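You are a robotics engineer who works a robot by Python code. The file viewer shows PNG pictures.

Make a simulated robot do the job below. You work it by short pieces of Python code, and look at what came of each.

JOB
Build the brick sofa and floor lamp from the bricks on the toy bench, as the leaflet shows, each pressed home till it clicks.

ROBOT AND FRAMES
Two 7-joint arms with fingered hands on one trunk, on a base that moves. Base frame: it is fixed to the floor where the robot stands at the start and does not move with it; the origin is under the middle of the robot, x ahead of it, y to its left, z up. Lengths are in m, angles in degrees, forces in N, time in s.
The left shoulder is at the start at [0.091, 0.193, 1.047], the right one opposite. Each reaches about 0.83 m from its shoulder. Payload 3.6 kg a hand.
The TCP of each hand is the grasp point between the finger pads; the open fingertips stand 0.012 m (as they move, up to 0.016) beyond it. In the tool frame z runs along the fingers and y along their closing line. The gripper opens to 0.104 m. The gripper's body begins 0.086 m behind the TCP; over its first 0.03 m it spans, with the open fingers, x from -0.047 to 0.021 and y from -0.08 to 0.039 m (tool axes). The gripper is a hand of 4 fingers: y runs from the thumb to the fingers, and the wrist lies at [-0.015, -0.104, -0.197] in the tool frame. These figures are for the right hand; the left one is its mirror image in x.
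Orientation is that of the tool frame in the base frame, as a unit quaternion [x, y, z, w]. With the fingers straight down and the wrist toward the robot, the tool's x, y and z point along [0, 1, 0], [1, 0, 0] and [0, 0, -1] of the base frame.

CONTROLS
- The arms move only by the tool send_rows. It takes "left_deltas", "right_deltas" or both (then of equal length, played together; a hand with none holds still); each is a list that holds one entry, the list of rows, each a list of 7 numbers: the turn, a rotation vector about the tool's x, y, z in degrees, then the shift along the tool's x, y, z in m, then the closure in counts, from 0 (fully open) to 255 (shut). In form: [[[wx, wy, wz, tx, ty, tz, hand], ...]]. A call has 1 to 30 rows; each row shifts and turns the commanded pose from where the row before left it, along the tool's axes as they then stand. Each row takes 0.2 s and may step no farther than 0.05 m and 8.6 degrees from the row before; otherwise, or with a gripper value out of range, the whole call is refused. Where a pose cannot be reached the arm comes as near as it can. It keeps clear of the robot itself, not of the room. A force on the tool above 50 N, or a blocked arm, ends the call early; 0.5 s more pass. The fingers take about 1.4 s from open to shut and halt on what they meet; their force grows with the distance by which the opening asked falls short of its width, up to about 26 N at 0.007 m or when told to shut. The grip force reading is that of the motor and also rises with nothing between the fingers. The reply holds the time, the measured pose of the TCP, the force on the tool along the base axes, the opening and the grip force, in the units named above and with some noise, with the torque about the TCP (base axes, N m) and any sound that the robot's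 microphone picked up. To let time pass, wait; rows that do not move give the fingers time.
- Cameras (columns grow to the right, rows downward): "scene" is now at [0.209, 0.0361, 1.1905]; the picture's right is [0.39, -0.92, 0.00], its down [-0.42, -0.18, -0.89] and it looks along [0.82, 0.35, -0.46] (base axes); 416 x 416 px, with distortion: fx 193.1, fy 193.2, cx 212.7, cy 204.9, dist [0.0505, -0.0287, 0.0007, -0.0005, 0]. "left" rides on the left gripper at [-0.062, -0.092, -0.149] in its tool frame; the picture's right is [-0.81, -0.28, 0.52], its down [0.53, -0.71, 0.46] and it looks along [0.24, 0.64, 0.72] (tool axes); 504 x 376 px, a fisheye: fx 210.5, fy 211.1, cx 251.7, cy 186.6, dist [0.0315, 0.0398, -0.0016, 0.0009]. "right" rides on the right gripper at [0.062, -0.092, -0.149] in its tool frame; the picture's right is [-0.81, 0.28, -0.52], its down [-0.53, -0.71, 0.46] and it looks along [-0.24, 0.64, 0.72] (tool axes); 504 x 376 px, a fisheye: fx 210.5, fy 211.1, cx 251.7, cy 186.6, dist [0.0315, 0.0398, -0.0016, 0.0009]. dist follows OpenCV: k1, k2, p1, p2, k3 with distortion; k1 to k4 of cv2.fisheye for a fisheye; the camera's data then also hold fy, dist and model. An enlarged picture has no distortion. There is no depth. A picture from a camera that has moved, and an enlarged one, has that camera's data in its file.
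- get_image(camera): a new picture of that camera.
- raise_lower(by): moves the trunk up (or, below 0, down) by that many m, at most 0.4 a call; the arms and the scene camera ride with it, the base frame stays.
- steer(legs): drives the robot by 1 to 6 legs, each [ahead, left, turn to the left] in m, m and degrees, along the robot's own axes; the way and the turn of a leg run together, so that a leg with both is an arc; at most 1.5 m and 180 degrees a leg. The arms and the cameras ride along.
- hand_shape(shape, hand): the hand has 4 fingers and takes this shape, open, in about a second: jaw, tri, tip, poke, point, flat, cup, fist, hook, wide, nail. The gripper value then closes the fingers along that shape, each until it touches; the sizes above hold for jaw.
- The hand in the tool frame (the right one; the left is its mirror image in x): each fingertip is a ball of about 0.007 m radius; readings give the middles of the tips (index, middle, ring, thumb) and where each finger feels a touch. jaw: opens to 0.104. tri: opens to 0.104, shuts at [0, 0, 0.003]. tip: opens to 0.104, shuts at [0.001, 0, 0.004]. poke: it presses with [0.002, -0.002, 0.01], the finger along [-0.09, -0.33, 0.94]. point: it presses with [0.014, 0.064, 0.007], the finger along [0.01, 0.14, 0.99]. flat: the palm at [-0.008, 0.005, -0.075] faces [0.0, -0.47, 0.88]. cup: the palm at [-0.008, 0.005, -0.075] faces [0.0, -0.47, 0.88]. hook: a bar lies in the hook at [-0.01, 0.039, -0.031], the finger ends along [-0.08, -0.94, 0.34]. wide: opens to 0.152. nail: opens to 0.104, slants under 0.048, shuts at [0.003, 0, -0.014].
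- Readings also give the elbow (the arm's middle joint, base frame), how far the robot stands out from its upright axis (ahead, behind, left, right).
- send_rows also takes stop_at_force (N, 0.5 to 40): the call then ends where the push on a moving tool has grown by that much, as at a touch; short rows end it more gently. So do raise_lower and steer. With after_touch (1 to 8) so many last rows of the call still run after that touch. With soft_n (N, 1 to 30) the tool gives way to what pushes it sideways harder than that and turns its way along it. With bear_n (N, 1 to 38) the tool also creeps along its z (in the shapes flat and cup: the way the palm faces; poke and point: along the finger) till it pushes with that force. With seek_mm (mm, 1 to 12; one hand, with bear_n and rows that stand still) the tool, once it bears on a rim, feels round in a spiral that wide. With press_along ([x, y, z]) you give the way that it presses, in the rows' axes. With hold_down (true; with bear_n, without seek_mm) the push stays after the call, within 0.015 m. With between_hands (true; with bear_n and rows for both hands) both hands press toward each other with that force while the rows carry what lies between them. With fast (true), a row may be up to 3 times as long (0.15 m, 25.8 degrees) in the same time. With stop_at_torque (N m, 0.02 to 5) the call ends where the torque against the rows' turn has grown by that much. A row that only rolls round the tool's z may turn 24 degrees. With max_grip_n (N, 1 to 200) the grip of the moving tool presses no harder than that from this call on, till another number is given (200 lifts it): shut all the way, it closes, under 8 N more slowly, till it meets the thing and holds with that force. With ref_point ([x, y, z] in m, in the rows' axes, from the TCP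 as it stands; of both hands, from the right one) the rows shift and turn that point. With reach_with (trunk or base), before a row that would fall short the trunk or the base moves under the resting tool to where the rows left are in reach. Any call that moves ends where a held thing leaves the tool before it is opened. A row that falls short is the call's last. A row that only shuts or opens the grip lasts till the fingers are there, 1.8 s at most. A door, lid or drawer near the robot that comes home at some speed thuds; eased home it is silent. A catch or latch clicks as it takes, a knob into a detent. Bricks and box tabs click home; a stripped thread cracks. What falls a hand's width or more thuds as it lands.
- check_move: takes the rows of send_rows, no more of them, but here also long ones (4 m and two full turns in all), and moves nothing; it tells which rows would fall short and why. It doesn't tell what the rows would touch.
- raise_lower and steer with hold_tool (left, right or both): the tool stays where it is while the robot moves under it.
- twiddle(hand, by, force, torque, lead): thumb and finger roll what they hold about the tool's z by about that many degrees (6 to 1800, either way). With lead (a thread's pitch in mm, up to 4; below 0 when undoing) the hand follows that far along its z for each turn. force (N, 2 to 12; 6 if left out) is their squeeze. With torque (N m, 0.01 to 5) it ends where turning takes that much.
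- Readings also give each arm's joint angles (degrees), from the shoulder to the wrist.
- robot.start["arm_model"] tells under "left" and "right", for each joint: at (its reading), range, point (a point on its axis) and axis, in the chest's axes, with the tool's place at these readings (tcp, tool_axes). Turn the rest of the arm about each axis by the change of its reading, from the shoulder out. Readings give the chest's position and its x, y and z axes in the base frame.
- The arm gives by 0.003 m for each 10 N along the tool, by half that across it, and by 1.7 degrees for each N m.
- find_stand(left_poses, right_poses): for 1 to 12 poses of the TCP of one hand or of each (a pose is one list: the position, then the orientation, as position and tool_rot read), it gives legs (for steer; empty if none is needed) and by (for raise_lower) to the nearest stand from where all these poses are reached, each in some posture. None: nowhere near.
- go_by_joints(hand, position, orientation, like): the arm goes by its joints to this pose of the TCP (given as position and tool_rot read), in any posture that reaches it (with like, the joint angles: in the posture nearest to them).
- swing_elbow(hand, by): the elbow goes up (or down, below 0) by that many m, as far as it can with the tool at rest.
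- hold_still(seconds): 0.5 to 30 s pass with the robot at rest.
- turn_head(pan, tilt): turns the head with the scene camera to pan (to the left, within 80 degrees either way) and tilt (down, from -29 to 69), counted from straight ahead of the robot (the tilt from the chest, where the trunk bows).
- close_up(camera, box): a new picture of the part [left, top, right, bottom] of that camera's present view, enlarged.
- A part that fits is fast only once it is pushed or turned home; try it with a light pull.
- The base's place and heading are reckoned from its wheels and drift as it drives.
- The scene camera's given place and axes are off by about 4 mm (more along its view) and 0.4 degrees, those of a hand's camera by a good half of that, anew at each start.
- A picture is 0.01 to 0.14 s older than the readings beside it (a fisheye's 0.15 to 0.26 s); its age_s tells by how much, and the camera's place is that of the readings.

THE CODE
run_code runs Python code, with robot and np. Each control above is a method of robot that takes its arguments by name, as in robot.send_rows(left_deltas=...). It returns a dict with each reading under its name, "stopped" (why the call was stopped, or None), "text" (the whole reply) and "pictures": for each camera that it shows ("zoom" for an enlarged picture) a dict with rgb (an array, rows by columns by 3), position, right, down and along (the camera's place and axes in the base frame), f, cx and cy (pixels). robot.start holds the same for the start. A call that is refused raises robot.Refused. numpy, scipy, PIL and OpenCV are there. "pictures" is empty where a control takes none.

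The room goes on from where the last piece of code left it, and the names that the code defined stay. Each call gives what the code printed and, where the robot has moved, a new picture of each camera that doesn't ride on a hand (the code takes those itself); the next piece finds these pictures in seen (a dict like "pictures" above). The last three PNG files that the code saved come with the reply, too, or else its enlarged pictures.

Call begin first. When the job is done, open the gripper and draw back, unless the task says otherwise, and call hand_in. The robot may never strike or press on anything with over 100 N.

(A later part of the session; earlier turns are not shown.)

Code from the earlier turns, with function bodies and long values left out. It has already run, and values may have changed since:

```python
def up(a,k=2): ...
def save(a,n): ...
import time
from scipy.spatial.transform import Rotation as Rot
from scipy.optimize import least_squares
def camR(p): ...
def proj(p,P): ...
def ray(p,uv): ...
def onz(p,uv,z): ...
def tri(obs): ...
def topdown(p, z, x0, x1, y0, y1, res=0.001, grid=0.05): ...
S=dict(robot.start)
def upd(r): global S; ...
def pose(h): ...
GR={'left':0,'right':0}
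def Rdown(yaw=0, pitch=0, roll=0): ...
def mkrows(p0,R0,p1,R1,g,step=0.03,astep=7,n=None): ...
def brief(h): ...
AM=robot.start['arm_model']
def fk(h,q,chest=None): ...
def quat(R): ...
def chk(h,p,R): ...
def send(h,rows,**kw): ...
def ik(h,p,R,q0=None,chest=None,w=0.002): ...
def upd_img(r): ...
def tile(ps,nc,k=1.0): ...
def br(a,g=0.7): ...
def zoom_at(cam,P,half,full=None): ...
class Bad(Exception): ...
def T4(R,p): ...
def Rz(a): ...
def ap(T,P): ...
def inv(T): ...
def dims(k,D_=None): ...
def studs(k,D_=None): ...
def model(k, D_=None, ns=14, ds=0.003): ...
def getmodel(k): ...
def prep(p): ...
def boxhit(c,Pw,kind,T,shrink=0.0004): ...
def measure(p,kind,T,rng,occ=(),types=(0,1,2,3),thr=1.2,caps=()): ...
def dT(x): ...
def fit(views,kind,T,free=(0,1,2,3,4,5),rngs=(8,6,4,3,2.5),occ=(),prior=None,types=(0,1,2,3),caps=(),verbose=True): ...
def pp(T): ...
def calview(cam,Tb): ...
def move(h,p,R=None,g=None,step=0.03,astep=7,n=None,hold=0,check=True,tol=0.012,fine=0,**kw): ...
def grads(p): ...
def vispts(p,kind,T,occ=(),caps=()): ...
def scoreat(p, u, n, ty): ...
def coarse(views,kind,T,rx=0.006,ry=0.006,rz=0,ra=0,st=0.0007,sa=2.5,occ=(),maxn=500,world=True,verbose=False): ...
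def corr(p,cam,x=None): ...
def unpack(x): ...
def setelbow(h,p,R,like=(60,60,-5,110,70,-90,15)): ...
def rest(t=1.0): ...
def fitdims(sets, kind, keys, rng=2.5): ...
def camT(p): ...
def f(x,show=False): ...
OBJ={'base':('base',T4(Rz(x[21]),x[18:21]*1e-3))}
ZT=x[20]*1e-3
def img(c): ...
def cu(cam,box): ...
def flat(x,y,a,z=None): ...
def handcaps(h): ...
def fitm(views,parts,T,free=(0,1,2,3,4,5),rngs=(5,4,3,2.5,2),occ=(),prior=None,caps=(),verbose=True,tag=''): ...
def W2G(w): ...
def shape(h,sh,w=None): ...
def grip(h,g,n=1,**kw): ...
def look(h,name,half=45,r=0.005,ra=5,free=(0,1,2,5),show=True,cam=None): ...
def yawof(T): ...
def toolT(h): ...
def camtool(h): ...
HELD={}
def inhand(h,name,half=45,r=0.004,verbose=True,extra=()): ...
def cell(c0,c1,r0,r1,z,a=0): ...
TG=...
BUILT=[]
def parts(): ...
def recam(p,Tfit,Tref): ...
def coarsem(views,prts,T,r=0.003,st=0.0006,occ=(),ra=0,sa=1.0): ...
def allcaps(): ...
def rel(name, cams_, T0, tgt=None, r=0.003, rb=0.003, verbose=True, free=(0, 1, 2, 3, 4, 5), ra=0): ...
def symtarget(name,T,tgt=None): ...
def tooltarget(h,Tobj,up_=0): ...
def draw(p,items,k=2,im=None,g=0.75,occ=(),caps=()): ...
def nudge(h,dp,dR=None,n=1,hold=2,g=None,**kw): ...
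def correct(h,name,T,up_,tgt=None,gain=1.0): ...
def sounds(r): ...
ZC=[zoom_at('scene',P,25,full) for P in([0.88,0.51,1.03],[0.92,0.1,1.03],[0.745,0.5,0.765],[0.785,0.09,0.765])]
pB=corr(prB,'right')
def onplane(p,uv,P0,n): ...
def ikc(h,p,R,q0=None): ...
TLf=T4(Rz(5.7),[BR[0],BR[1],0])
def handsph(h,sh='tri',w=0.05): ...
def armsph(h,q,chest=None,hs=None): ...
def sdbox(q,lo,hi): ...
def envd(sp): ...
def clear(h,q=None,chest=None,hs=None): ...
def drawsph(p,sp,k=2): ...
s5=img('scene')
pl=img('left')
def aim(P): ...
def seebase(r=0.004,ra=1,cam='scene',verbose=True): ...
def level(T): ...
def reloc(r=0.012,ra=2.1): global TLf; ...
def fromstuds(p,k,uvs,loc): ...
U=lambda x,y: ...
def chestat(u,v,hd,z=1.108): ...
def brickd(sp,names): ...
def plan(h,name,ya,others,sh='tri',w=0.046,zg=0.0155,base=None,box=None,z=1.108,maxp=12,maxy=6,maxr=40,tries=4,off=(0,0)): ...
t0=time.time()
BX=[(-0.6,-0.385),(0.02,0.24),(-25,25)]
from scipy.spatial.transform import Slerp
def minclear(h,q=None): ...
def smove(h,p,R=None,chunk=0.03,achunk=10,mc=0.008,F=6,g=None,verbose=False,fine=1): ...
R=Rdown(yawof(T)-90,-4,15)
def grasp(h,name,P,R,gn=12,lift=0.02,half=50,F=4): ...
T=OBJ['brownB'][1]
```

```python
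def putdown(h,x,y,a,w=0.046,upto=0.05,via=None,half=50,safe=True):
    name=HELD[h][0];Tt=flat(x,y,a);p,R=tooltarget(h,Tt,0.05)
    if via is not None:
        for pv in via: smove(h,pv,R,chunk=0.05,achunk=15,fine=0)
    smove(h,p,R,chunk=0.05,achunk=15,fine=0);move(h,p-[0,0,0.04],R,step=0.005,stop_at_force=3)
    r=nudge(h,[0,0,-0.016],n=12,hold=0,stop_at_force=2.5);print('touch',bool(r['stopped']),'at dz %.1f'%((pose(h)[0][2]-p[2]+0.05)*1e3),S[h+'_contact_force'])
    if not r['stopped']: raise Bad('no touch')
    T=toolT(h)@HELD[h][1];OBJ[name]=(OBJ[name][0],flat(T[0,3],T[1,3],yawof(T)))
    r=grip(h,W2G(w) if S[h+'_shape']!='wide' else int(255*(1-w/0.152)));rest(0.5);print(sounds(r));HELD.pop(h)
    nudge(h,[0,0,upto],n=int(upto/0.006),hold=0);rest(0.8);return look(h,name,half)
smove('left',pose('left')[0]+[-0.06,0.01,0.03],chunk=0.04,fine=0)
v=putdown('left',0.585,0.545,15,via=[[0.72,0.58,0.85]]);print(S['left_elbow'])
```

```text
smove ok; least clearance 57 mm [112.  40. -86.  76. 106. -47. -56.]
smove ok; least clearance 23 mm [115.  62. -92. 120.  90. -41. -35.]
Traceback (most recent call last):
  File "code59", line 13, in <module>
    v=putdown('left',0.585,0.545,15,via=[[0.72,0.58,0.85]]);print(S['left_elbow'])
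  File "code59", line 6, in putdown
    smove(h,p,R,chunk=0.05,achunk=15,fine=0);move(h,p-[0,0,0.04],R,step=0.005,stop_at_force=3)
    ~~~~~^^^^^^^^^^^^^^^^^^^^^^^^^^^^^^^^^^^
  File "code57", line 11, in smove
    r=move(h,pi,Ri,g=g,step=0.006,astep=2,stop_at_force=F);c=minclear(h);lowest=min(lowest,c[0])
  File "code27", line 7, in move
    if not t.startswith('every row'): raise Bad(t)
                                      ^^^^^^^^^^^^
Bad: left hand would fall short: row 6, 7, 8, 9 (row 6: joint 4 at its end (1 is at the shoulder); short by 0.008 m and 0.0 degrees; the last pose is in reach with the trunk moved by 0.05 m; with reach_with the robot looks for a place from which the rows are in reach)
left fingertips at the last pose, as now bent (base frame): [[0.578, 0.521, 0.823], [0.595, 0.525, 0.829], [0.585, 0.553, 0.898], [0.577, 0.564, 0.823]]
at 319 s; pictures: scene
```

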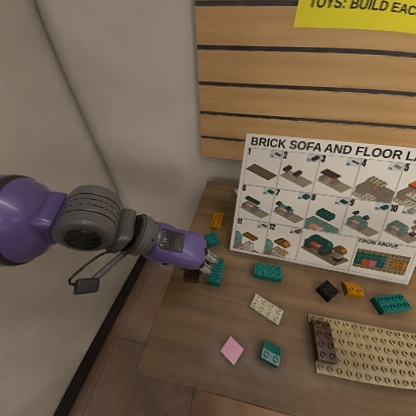

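```python
brief('left');print(clear('left'),S['left_joint angles'])
r=upd(robot.raise_lower(by=0.06,hold_tool='left'));print(r['stopped'],S['chest position']);brief('left');brief('right')
v=putdown('left',0.588,0.545,15);print(S['left_elbow'])
```

```text
left p [0.6273 0.561  0.8367] yaw -76.9 z [ 0.279 -0.012 -0.96 ] F [-0.8, 0.3, 0.6] w 0.0277 gf 11.8 t 319.0 stop: None
{'board': (121, 43), 'wedge': (168, 41), 'wall': (379, 44), 'table': (63, 29), 'leftwall': (122, 4)} [108.8, 70.4, -94.0, 139.1, 70.0, -38.6, -16.8]
None [0.3149, 0.4151, 1.1653]
left p [0.6278 0.5581 0.8369] yaw -77.1 z [ 0.279 -0.015 -0.96 ] F [0.3, -0.3, -0.8] w 0.0277 gf 12.1 t 320.6 stop: None
right p [0.6867 0.1069 1.0608] yaw 15.7 z [-0.001  0.006 -1.   ] F [0.1, 0.2, 0.1] w 0.1038 gf 0.2 t 320.6 stop: None
smove ok; least clearance 127 mm [ 93.  69. -99. 140.  46. -34.  -5.]
touch True at dz -0.6 [0.3, 0.1, 0.3]
['stops so far: 1']
coarse 0.67 -2.5 [-0.8  1.6 -0. ]
  brownB n [219] med 0.39 inl 0.96 dx [ 1.55 -1.21 -2.07  0.77]
brownB p [589.2 545.9 757.9] yaw 13.40 tilt [0. 0.]
[0.3931, 0.9027, 1.0913]
at 333 s; pictures: scene, look.png
```

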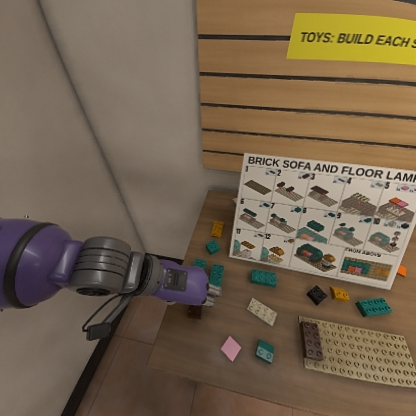

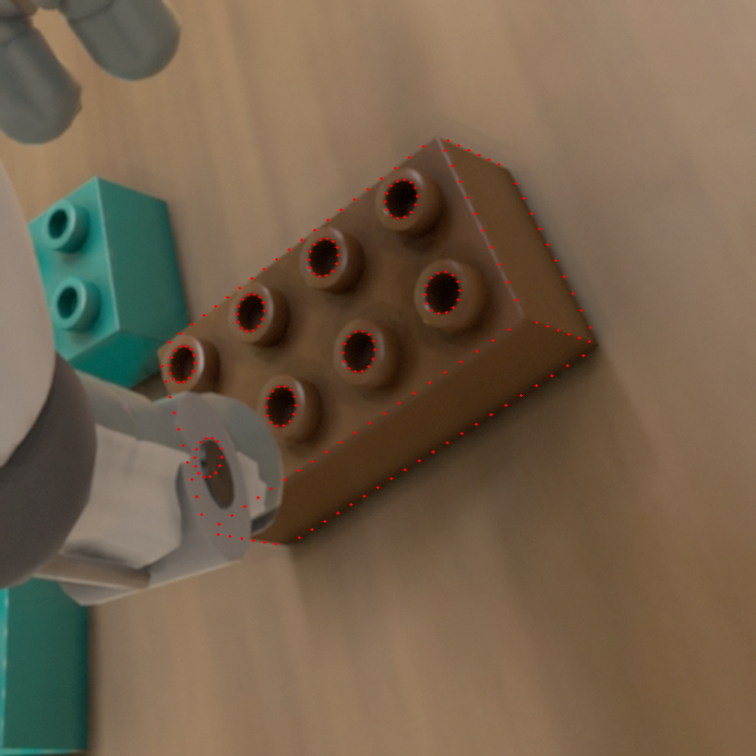

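```python
T=OBJ['whiteA'][1];R=Rdown(yawof(T)-3,-9,12)
smove('left',[0.70,0.63,0.85],Rdown(-65,-6,12),chunk=0.05,fine=0)
r=upd(robot.raise_lower(by=-0.06,hold_tool='left'));print(r['stopped'],S['chest position'])
smove('left',[0.9,0.62,0.83],R,chunk=0.05,fine=0)
smove('left',[0.96,0.57,0.81],R,fine=0);rest()
v=look('left','whiteA',40)
T=OBJ['whiteA'][1];T[2,3]=ZT
smove('left',ap(T,[0,0,0.045]),R);rest();print(clear('left'))
v=look('left','whiteA',45)
```

```text
smove ok; least clearance 102 mm [103.  69. -96. 118.  84. -31. -30.]
None [0.325, 0.4163, 1.1123]
smove ok; least clearance 56 mm [112.  43. -89.  80.  95. -36. -32.]
smove ok; least clearance 37 mm [109.  26. -85.  58.  98. -37. -40.]
coarse 0.89 0.0 [ 1.6  0.8 -0. ]
  whiteA n [149] med 0.23 inl 0.99 dx [-0.55 -0.24  0.88  0.21]
whiteA p [975.5 531.  760.8] yaw -49.22 tilt [0. 0.]
smove ok; least clearance 24 mm [109.  18. -86.  50.  97. -36. -40.]
{'board': (28, 47), 'wedge': (83, 31), 'wall': (25, 44), 'table': (30, 29), 'leftwall': (315, 4)}
coarse 0.81 0.0 [-0.8  0.  -0. ]
  whiteA n [146] med 0.24 inl 0.95 dx [-0.72 -0.55  1.15 -0.05]
whiteA p [974.1 531.8 761.1] yaw -49.27 tilt [0. 0.]
at 362 s; pictures: scene, look.png
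```

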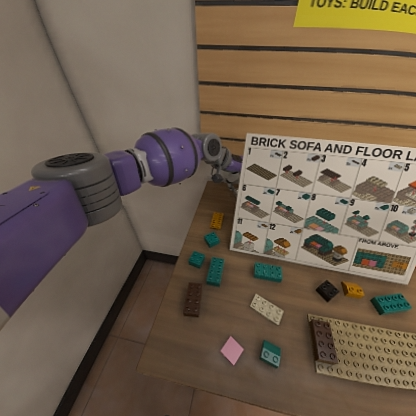

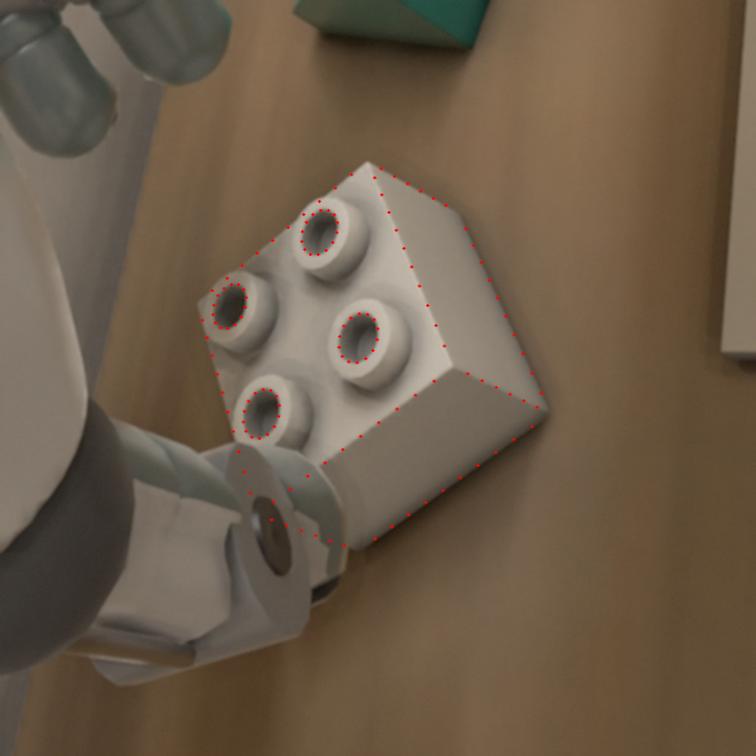

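```python
T=OBJ['whiteA'][1];T[2,3]=ZT
v=grasp('left','whiteA',ap(T,[0,0,0.016]),Rdown(yawof(T)-2,-8,12),lift=0.025,half=45)
smove('left',[0.94,0.6,0.82],fine=0);smove('left',[0.72,0.64,0.85],Rdown(-45,-8,12),chunk=0.05,fine=0);brief('left')
```

```text
smove ok; least clearance 24 mm [109.  18. -87.  50.  96. -36. -38.]
Traceback (most recent call last):
  File "code62", line 3, in <module>
    v=grasp('left','whiteA',ap(T,[0,0,0.016]),Rdown(yawof(T)-2,-8,12),lift=0.025,half=45)
  File "code58", line 6, in grasp
    if r['stopped']: raise Bad('touch on the way down at %s, F %s'%((pose(h)[0]-P).round(4),S[h+'_contact_force']))
                     ^^^^^^^^^^^^^^^^^^^^^^^^^^^^^^^^^^^^^^^^^^^^^^^^^^^^^^^^^^^^^^^^^^^^^^^^^^^^^^^^^^^^^^^^^^^^^^
Bad: touch on the way down at [0.0003 0.0025 0.0011], F [0.9, -0.7, 0.2]
at 365 s; pictures: scene
```

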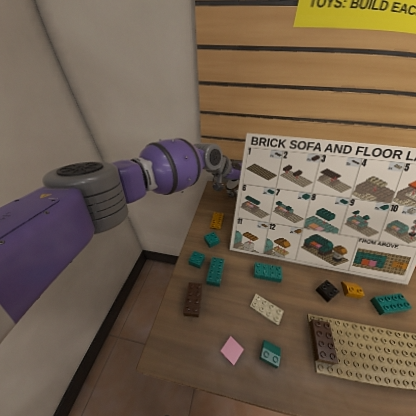

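```python
print(S.get('left_touch'),clear('left'))
nudge('left',[0,0,0.002]);rest(0.8);v=look('left','whiteA',45);brief('left')
def closeup_lift(h,name,gn=12,lift=0.025,half=45):
    HELD[h]=(name,inv(toolT(h))@OBJ[name][1])
    r=grip(h,255,max_grip_n=gn);rest(0.5);print('width',S[h+'_grip_width'],'force',S[h+'_grasp_force'],S.get(h+'_touch'),S[h+'_mean force'],sounds(r))
    r=nudge(h,[0,0,lift],n=max(2,int(lift/0.005)),hold=0);rest(0.8);print('lifted: width',S[h+'_grip_width'],S[h+'_mean force'],sounds(r))
    return inhand(h,name,half)
def grasp(h,name,P,R,gn=12,lift=0.02,half=50,F=4):
    smove(h,np.array(P)+[0,0,0.02],R,F=F)
    r=move(h,P,R,step=0.004,stop_at_force=F);e=pose(h)[0]-P
    if r['stopped']:
        if e[2]>0.003: raise Bad('touch on the way down at %s, F %s'%(e.round(4),S[h+'_contact_force']))
        print('touched');nudge(h,[0,0,0.001])
    print('at grasp, error mm',((pose(h)[0]-P)*1e3).round(1))
    return closeup_lift(h,name,gn,lift,half)
v=closeup_lift('left','whiteA')
```

```text
[None, None, None, [-0.0041, -0.0351, 0.0126]] {'board': (24, 47), 'wedge': (77, 31), 'wall': (25, 44), 'table': (3, 29), 'leftwall': (323, 4)}
coarse 0.80 0.0 [ 1.6  1.6 -0. ]
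  whiteA n [142] med 0.30 inl 0.91 dx [-0.72 -0.45  0.76 -0.11]
whiteA p [975.6 531.9 760.7] yaw -49.38 tilt [0. 0.]
left p [0.9748 0.5331 0.7779] yaw -51.3 z [ 0.252  0.025 -0.967] F [0.4, -0.4, -0.2] w 0.0468 gf 0.1 t 366.4 stop: None
width 0.0274 force 12.0 [[-0.0091, 0.0157, 0.0031], [0.0089, 0.015, 0.0038], None, [-0.0003, -0.0169, 0.0028]] [-0.17, -0.4, 0.21] ['stops so far: 1']
lifted: width 0.0272 [0.36, -0.07, 0.15] ['stops so far: 1']
coarse 0.67 0.0 [-3.2 -1.6 -0.8]
  whiteA n [113] med 0.24 inl 0.88 dx [-0.24 -0.21  0.4  -0.89  0.06  0.35]
whiteA p [974.2 532.2 786.1] yaw -49.03 tilt [0.71 0.54] in tool [-5.7 -4.4 16.3]
at 371 s; pictures: scene, look.png
```

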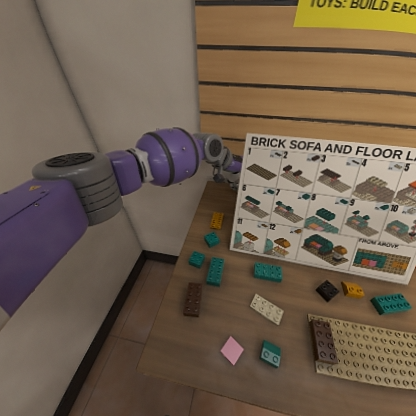

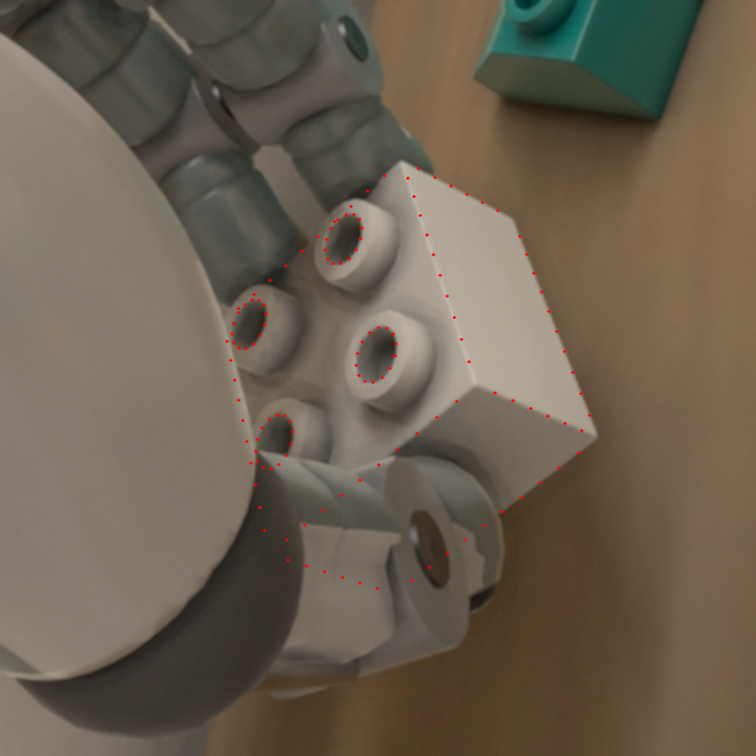

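```python
smove('left',[0.94,0.6,0.82],fine=0);smove('left',[0.74,0.64,0.85],Rdown(-45,-8,12),chunk=0.05,fine=0)
def drive(u,v,hd,**kw):
    bx,by,bh=S['robot x, y, heading'];Tt=TLf@T4(Rz(hd),[u,v,0]);Tr=T4(Rz(bh),[bx,by,0]);E=inv(Tr)@Tt;a=yawof(E);d=Rz(-a/2)@E[:3,3]
    r=upd(robot.steer(legs=[[float(d[0]),float(d[1]),float(a)]],**kw));bx,by,bh=S['robot x, y, heading']
    print('drive',r['stopped'],'now u,v,hd',ap(inv(TLf),[bx,by,0])[:2].round(3),round(bh-yawof(TLf),1),sounds(r));return r
drive(-0.66,0.24,1);reloc();brief('left');brief('right')
```

```text
smove ok; least clearance 36 mm [110.  33. -86.  66.  94. -37. -35.]
smove ok; least clearance 64 mm [110.  69. -90. 124.  61. -39.   9.]
drive None now u,v,hd [-0.655  0.235] 1.1 ['stops so far: 1']
  base n [1280, 1322] med 0.12 inl 0.99 dx [ 0.02 -0.1  -0.25 -0.01]
base z 0.7594446968071893
shift [2.6 2.  0. ] yaw 0.01
left p [0.586  0.4851 0.8501] yaw -45.4 z [ 0.244  0.048 -0.968] F [0.3, -1.1, -0.4] w 0.0267 gf 12.4 t 390.0 stop: None
right p [ 0.5298 -0.0463  1.0014] yaw 15.3 z [-0.002  0.001 -1.   ] F [0.1, -0.9, 0.7] w 0.1038 gf 0.0 t 390.0 stop: None
at 390 s; pictures: scene, base.png
```

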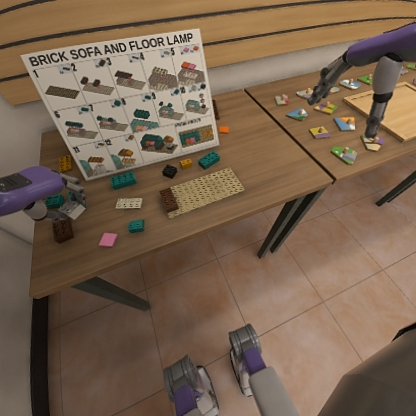

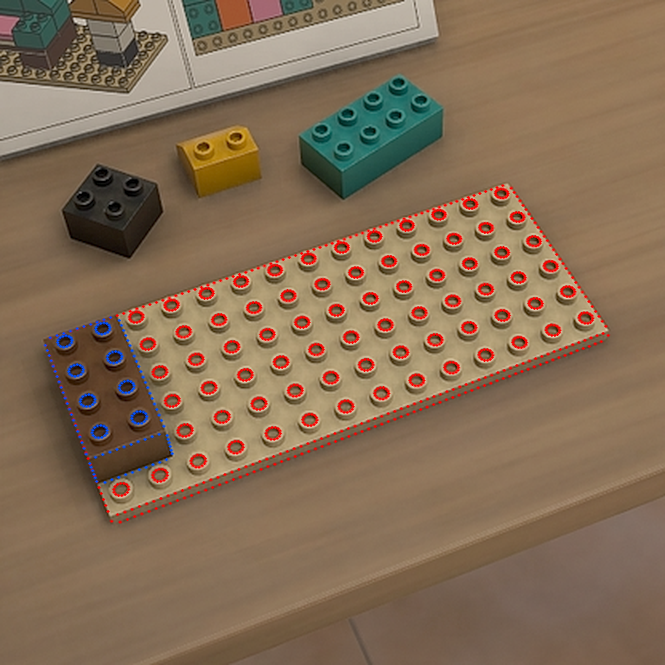

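```python
v=putdown('left',0.508,0.553,-70)
def pick(h,name,ya=None,sh='tri',w=0.048,zg=0.0175,off=(0,0),pitch=0,roll=0,gn=15,half=50,lift=0.03,hover=0.055,near=None):
    k,T=OBJ[name];T[2,3]=ZT
    dy=ya-yawof(T);dy=round(dy/90)*90
    p0=pose(h)[0];R=Rdown(yawof(T)+dy,pitch,roll);P=ap(T,[off[0],off[1],hover])
    zt=max(p0[2],P[2]+0.01)
    if p0[2]<zt-0.002: move(h,[p0[0],p0[1],zt],step=0.008)
    shape(h,sh,w)
    smove(h,[P[0],P[1],max(P[2],min(zt,0.86))],R,chunk=0.06,achunk=16,fine=0);smove(h,P,R,fine=0);rest()
    look(h,name,half);T=OBJ[name][1];T[2,3]=ZT
    return grasp(h,name,ap(T,[off[0],off[1],zg]),Rdown(yawof(T)+dy,pitch,roll),gn,lift,half)
aim([0.6,0.35,0.77])
v=pick('left','brownB',-77,half=55)
```

```text
smove ok; least clearance 176 mm [105.  85. -90. 118. 116. -38. -69.]
touch True at dz 1.5 [-0.5, 0.6, 1.4]
['stops so far: 1']
coarse 0.85 -2.5 [ 1.6  0.8 -0. ]
  whiteA n [157] med 0.23 inl 0.96 dx [0.06 0.16 0.04 1.36]
whiteA p [508.5 553.1 760. ] yaw -70.76 tilt [0. 0.]
smove ok; least clearance 144 mm [109.  61. -86.  90. 117. -63. -64.]
smove ok; least clearance 136 mm [108.  60. -86.  88. 116. -62. -65.]
coarse 0.60 0.0 [ 0.8 -0.8 -0. ]
  brownB n [219] med 0.36 inl 0.94 dx [ 0.07 -0.14  0.1  -0.15]
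brownB p [592.8 547.2 760. ] yaw 13.27 tilt [0. 0.]
smove ok; least clearance 131 mm [106.  59. -85.  87. 116. -61. -67.]
at grasp, error mm [-0.2  1.9 -0.2]
width 0.0277 force 15.2 [[-0.009, 0.016, 0.0025], [0.0081, 0.015, 0.0038], None, [0.0, -0.0159, 0.003]] [-0.04, -0.24, 0.25] ['stops so far: 1']
lifted: width 0.0275 [0.04, -0.1, 0.01] ['stops so far: 1']
coarse 0.48 0.0 [-0.8  0.   0.8]
  brownB n [159] med 0.24 inl 0.96 dx [-0.13  0.04 -0.94  0.91  1.06  0.9 ]
brownB p [592.  546.3 790.6] yaw 14.18 tilt [ 1.23 -0.52] in tool [-1.2  1.8 17.4]
at 420 s; pictures: scene, look.png
```

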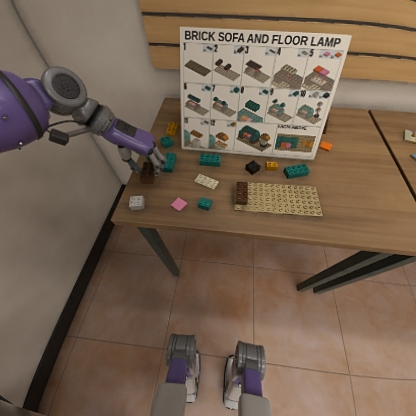

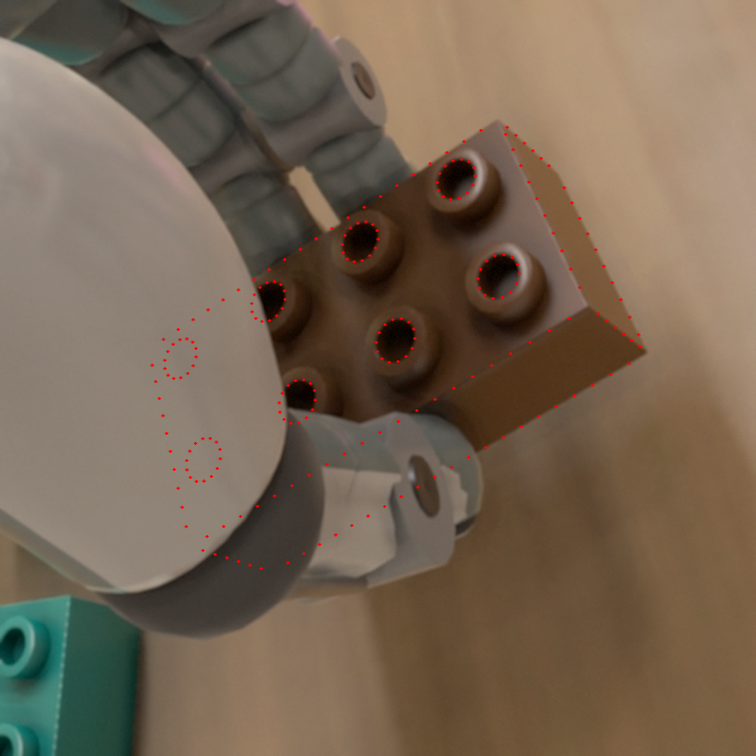

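```python
def hover(h,up_=0.014,high=0.06,tgt=None,cams_=None,yawtool=None):
    name=HELD[h][0];T=toolT(h)@HELD[h][1]
    if yawtool is not None: T=T4(Rdown(yawtool),np.zeros(3))@HELD[h][1]
    Tt=symtarget(name,T,tgt);p,R=tooltarget(h,Tt,high);p0=pose(h)[0];zt=max(p[2],p0[2])
    if zt>p0[2]+0.002: move(h,[p0[0],p0[1],zt],step=0.01)
    smove(h,[p[0],p[1],zt],R,chunk=0.06,achunk=16,fine=0);p,R=tooltarget(h,Tt,up_);smove(h,p,R,fine=0,F=3);rest()
    return rel(name,cams_ or [h,'scene'],toolT(h)@HELD[h][1],tgt,r=0.004,rb=0.004)
def align(h,T,off,up_=0.0075,tol=0.9,n=4,tgt=None,cams_=None):
    name=HELD[h][0]
    for i in range(n):
        if i and np.hypot(off[0],off[1])<tol: break
        correct(h,name,T,up_,tgt,gain=1.0 if i==0 else 0.6)
        T,off=rel(name,cams_ or [h,'scene'],toolT(h)@HELD[h][1],tgt,r=0.003,rb=0.003,verbose=False)
    HELD[h]=(name,inv(toolT(h))@T);return T,off
def touch(h,F=3,d=0.009,tgt=None,cams_=None):
    name=HELD[h][0];r=nudge(h,[0,0,-d],n=int(d*1000),hold=0,stop_at_force=F);rest(0.8);print('touch',bool(r['stopped']),S[h+'_mean force'],r.get('heard'))
    T,off=rel(name,cams_ or [h,'scene'],toolT(h)@HELD[h][1],tgt,r=0.003,rb=0.003,verbose=False);HELD[h]=(name,inv(toolT(h))@T);return T,off
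aim([0.6,0.2,0.77]);OBJ['base']=('base',seebase())
T,off=hover('left')
T,off=align('left',T,off)
T,off=touch('left')
```

```text
base n [1276, 1317] med 0.11 inl 0.99 dx [ 0.02 -0.27 -0.14 -0.02]
smove ok; least clearance 148 mm [116.  15. -93.  86.  98. -49. -24.]
smove ok; least clearance 137 mm [112.  14. -96.  83.  96. -46. -26.]
  left n [245, 1098] med 0.39 inl 0.91 dx [-0.33 -0.47  0.83  0.03  0.08 -0.06]
  scene n [648, 1404] med 0.19 inl 0.98 dx [-0.26 -0.5  -0.15  0.01  0.08  0.04]
  brownB n [161, 251] med 0.27 inl 0.93 dx [-0.21  0.02  0.44 -0.43  0.05 -1.21]
brownB off(col,row,up) mm [-2.25  1.8  13.94] yaw -1.00 tilt [-0.12  0.13] | base p [612.1 192.7 760.4] yaw -82.13 tilt [-0.02 -0.08]
  asked [-1.53 -2.48 -6.44] got [-1.4 -4.1 -7.5] rot asked [ 0.13 -0.12  1.  ] got [-0.12 -0.01  0.69]
brownB off(col,row,up) mm [ 0.11 -0.21  7.36] yaw 0.44 tilt [-0.01  0.04] | base p [613.5 192.9 758.9] yaw -82.11 tilt [-0.16  0.  ]
touch True [0.55, 0.06, 0.82] None
brownB off(col,row,up) mm [-0.13  0.07  3.4 ] yaw 0.10 tilt [-0.36 -0.  ] | base p [611.6 192.9 759.2] yaw -82.01 tilt [-0.18  0.04]
at 448 s; pictures: scene, base.png, rel.png
```

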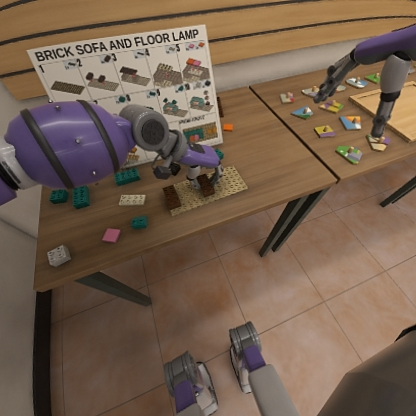

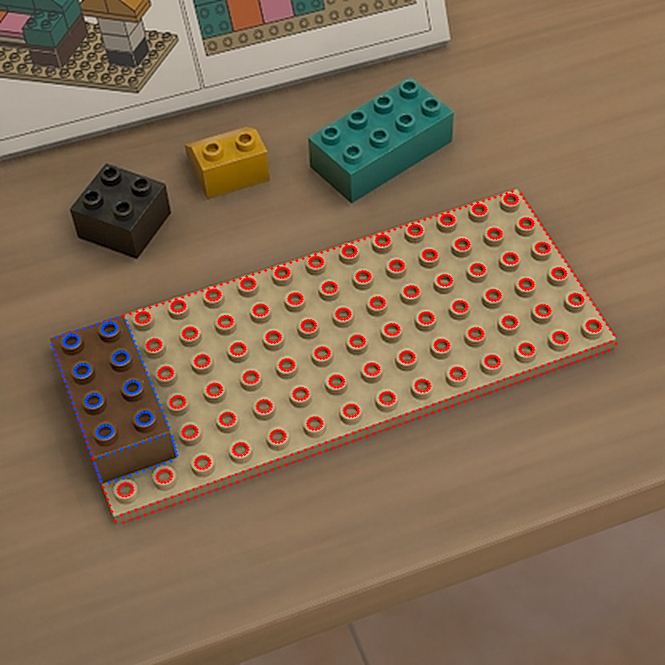

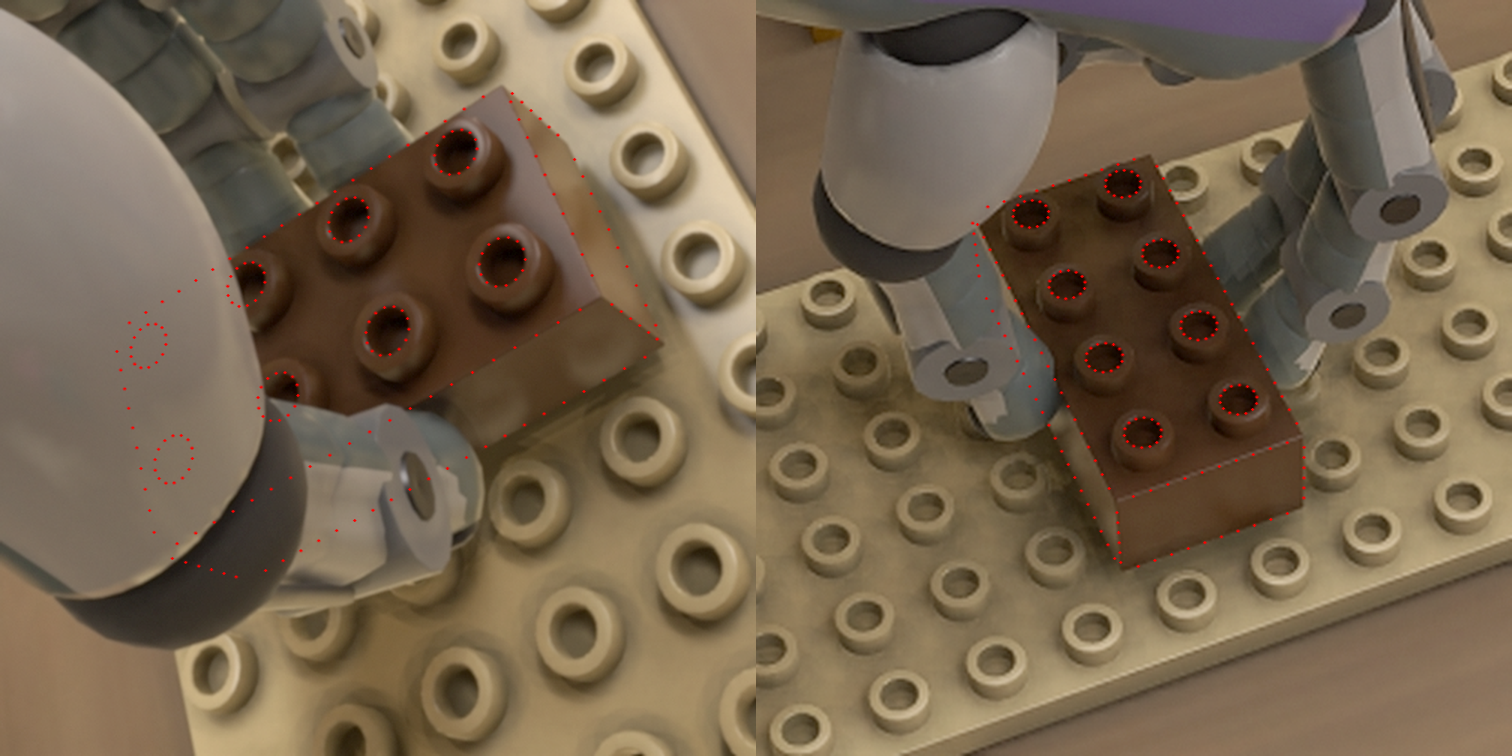

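```python
CLICKS={}
def press(h,name,Fs=(12,20,26,32),cams_=None,g=None,rows=8,tgt=None,along=None):
    g=GR[h] if g is None else g;heard=[];kw={} if along is None else dict(press_along=along)
    for F in Fs:
        z0=pose(h)[0][2];r=send(h,[[0,0,0,0,0,0,g]]*rows,bear_n=F,**kw);print('press',F,'dz %.1f'%((pose(h)[0][2]-z0)*1e3),S.get(h+'_mean force'),r.get('heard'),r['stopped'])
        if r.get('heard'): heard.append(r['heard']);CLICKS.setdefault(name,[]).append((r['heard'],F));break
        if r['stopped']: break
    r=send(h,[[0,0,0,0,0,0,g]]*8,bear_n=2,**kw)
    if r.get('heard'): print('heard on easing',r['heard']);CLICKS.setdefault(name,[]).append((r['heard'],0))
    r=rest(0.8);print('eased',S[h+'_mean force'],r.get('heard'))
    return rel(name,cams_ or [h,'scene'],OBJ[name][1],tgt,r=0.003,rb=0.003,verbose=False,ra=1.0)
def release(h,w=0.044,up_=0.05,cams_=None,tgt=None):
    name=HELD.pop(h)[0];r=grip(h,W2G(w) if S[h+'_shape']!='wide' else int(255*(1-w/0.152)));rest(0.5)
    if r.get('heard'): print(r['heard'])
    r=nudge(h,[0,0,0.016],n=4,hold=0);r2=nudge(h,[0,0,up_-0.016],n=4,hold=0);rest(0.8);print(r.get('heard'),r2.get('heard'))
    return rel(name,cams_ or ['scene',h],OBJ[name][1],tgt,r=0.003,rb=0.003,verbose=False,ra=1.0)
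grip('left',255,max_grip_n=200,n=2)
T,off=press('left','brownB')
if off[2]<0.7:
    T,off=release('left');BUILT.append('brownB')
```

```text
press 12 dz -0.3 [-1.15, 1.21, 10.62] None None
press 20 dz -4.7 [-1.44, 2.77, 17.47] None None
press 26 dz -0.2 [-3.05, 4.2, 25.07] None None
press 32 dz -0.2 [-2.54, 4.43, 30.64] None None
eased [0.89, -0.24, 2.09] None
brownB off(col,row,up) mm [-0.    0.13  0.45] yaw 0.06 tilt [-0.29 -0.13] | base p [610.9 193.2 760.5] yaw -81.83 tilt [-0.21  0.06]
None None
brownB off(col,row,up) mm [-0.03  0.06  0.5 ] yaw 0.03 tilt [-0.32 -0.13] | base p [612.9 193.  759.6] yaw -81.73 tilt [ 0.   -0.05]
at 464 s; pictures: scene, rel.png
```

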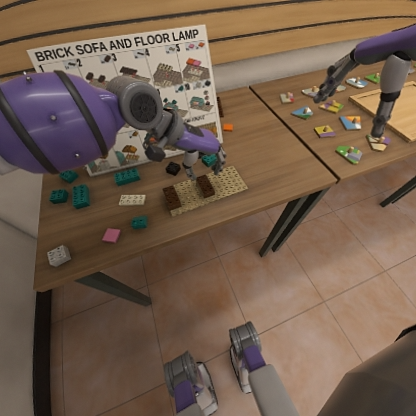

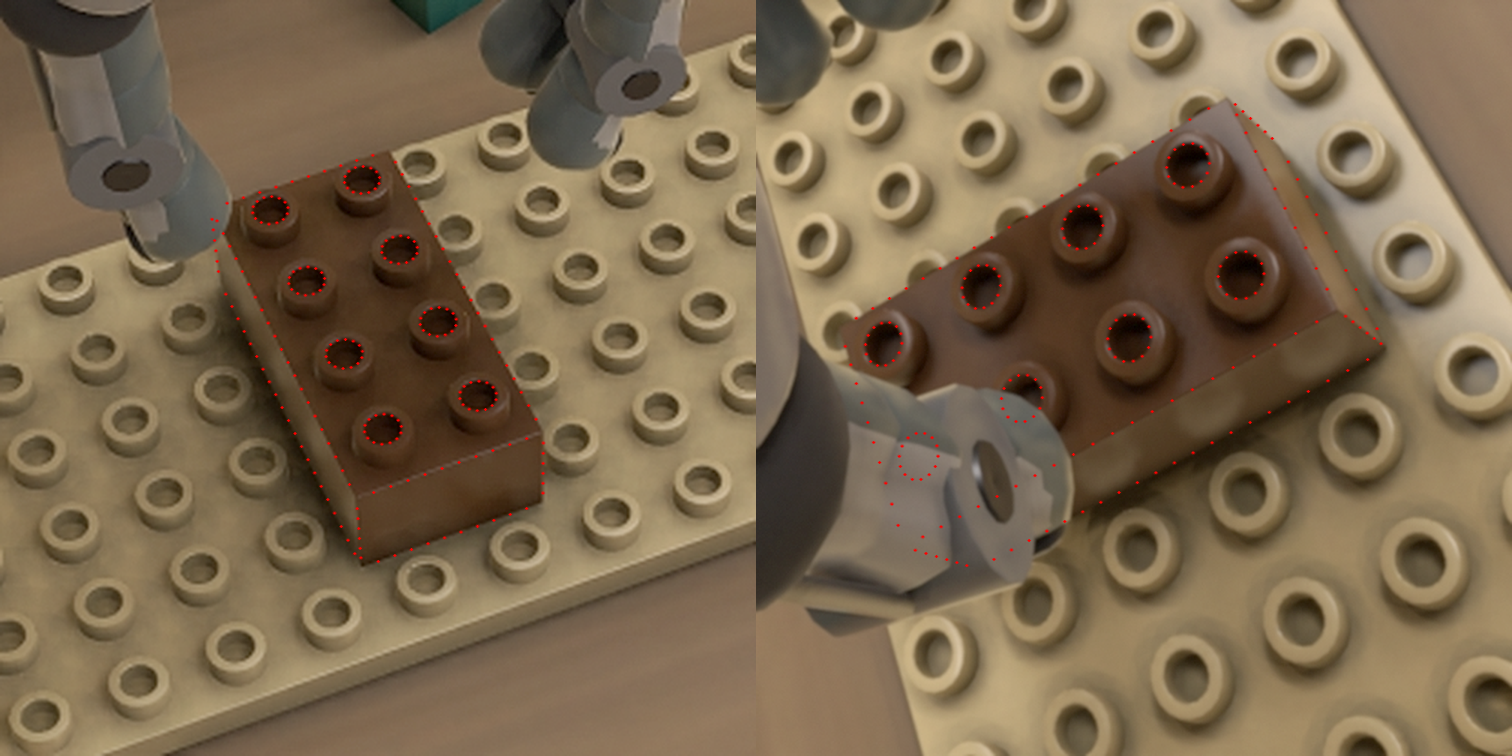

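```python
def toppress(h,name,off=(0,0),Fs=(15,22,30),sh='tri',g=243,R=None,cams_=None,rows=8,tgt=None,check=True,high=0.02):
    k=OBJ[name][0];Tt=OBJ['base'][1]@(TG[name] if tgt is None else tgt);top=dims(k)[2]+(0.0042 if k!='tile' else 0.0004)
    R=pose(h)[1] if R is None else R;shape(h,sh);grip(h,g);P=ap(Tt,[off[0],off[1],top]);tipv=R@np.array([0,0,0.012] if sh!='poke' else [0.002*(1 if h=='right' else -1),-0.002,0.01])
    p0=pose(h)[0];Ph=P-tipv+[0,0,high];zt=max(p0[2],Ph[2])
    if zt>p0[2]+0.002: move(h,[p0[0],p0[1],zt],step=0.008)
    smove(h,[Ph[0],Ph[1],zt],R,chunk=0.06,achunk=16,fine=0);move(h,P-tipv+[0,0,0.008],R,step=0.005,stop_at_force=3);move(h,P-tipv+[0,0,0.008],R,fine=1)
    r=nudge(h,[0,0,-0.014],n=10,hold=0,stop_at_force=3);print('touch',bool(r['stopped']),((pose(h)[0]+tipv-P)*1e3).round(1),r.get('heard'))
    if not r['stopped']: raise Bad('no touch')
    al=[float(v) for v in R.T@np.array([0,0,-1.])]
    for F in Fs:
        z0=pose(h)[0][2];r=send(h,[[0,0,0,0,0,0,g]]*rows,bear_n=F,press_along=al);print('press',F,'dz %.1f'%((pose(h)[0][2]-z0)*1e3),S.get(h+'_mean force'),r.get('heard'),r['stopped'],S.get(h+'_touch'))
        if r.get('heard'): CLICKS.setdefault(name,[]).append((r['heard'],F));break
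        if r['stopped']: break
    r=nudge(h,[0,0,0.018],n=5,hold=0);r2=nudge(h,[0,0,0.035],n=4,hold=0);rest(0.8)
    if r.get('heard') or r2.get('heard'): print('heard on lift',r.get('heard'),r2.get('heard'))
    if check: return rel(name,cams_ or ['scene',h],OBJ[name][1],tgt,r=0.003,rb=0.003,verbose=False,ra=1.0)
BUILT.remove('brownB')
T,off=toppress('left','brownB')
```

```text
smove ok; least clearance 157 mm [115.  15. -92.  86.  95. -49. -23.]
touch True [ 3.2 -1.4  1.8] None
press 15 dz -2.9 [-0.94, 0.49, 12.25] None None [[-0.0089, 0.0076, 0.0095], [0.0075, 0.0045, 0.0102], None, [0.0053, -0.0073, 0.0106]]
press 22 dz -1.5 [0.98, -4.83, 20.0] click None [None, [0.0067, 0.0032, 0.0095], None, [0.0049, -0.0111, 0.01]]
brownB off(col,row,up) mm [ 0.01  0.19 -0.32] yaw 0.02 tilt [ 0.06 -0.06] | base p [617.  191.3 759.5] yaw -80.80 tilt [ 0.   -0.08]
at 479 s; pictures: scene, rel.png
```

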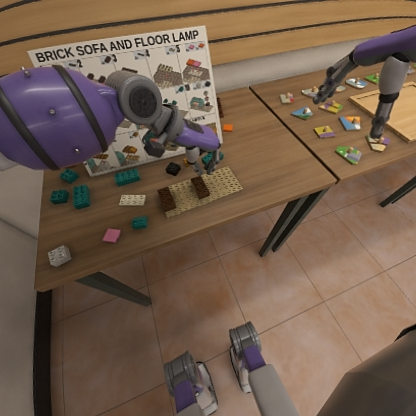

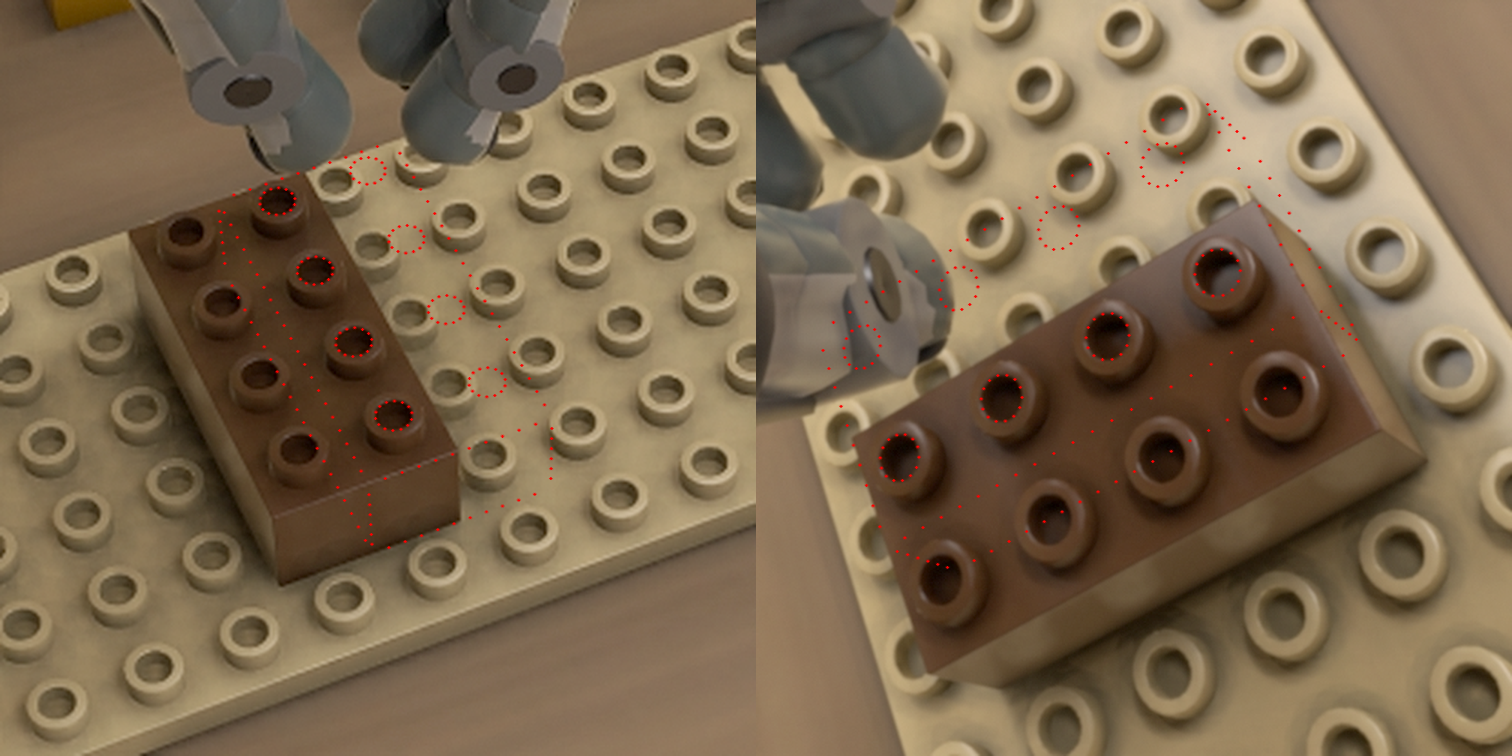

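```python
print(S['left_fingertips'],S['left_grip_width'],S['left_grasp_force'])
BUILT.append('brownB')
move('left',pose('left')[0]+[-0.03,0.15,0.05],step=0.015);rest()
OBJ['base']=('base',OBJ['base'][1]@T4(np.eye(3),[-0.016,0,0]));OBJ['base']=('base',seebase(0.005,1.4));print(pp(OBJ['base'][1]))
def verify(name,cams_=('scene',)):
    i=BUILT.index(name) if name in BUILT else None
    if i is not None: BUILT.pop(i)
    try: return rel(name,list(cams_),OBJ['base'][1]@TG[name],r=0.002,rb=0.002,verbose=False)
    finally:
        if i is not None: BUILT.insert(i,name)
verify('brownA',['scene','left']);verify('brownB',['scene','left'])
```

```text
[[-0.0079, 0.0107, 0.0043], [0.0089, 0.0098, 0.0032], [0.0244, -0.007, -0.0553], [-0.0003, -0.0107, 0.0024]] 0.0053 0.1
  base n [1285, 1331] med 0.18 inl 0.99 dx [ 0.07  0.03 -0.37  0.06]
p [614.6 207.  759.4] yaw -80.72 tilt [ 0.   -0.08]
brownA off(col,row,up) mm [-0.11 -0.05  0.12] yaw -0.04 tilt [ 0.2 -0. ] | base p [614.3 206.9 759.7] yaw -80.84 tilt [-0.03 -0.01]
brownB off(col,row,up) mm [-0.12  0.   -0.03] yaw -0.02 tilt [ 0.2  -0.04] | base p [614.4 207.  759.6] yaw -80.82 tilt [-0.01 -0.03]
at 482 s; pictures: scene, base.png, rel.png
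```

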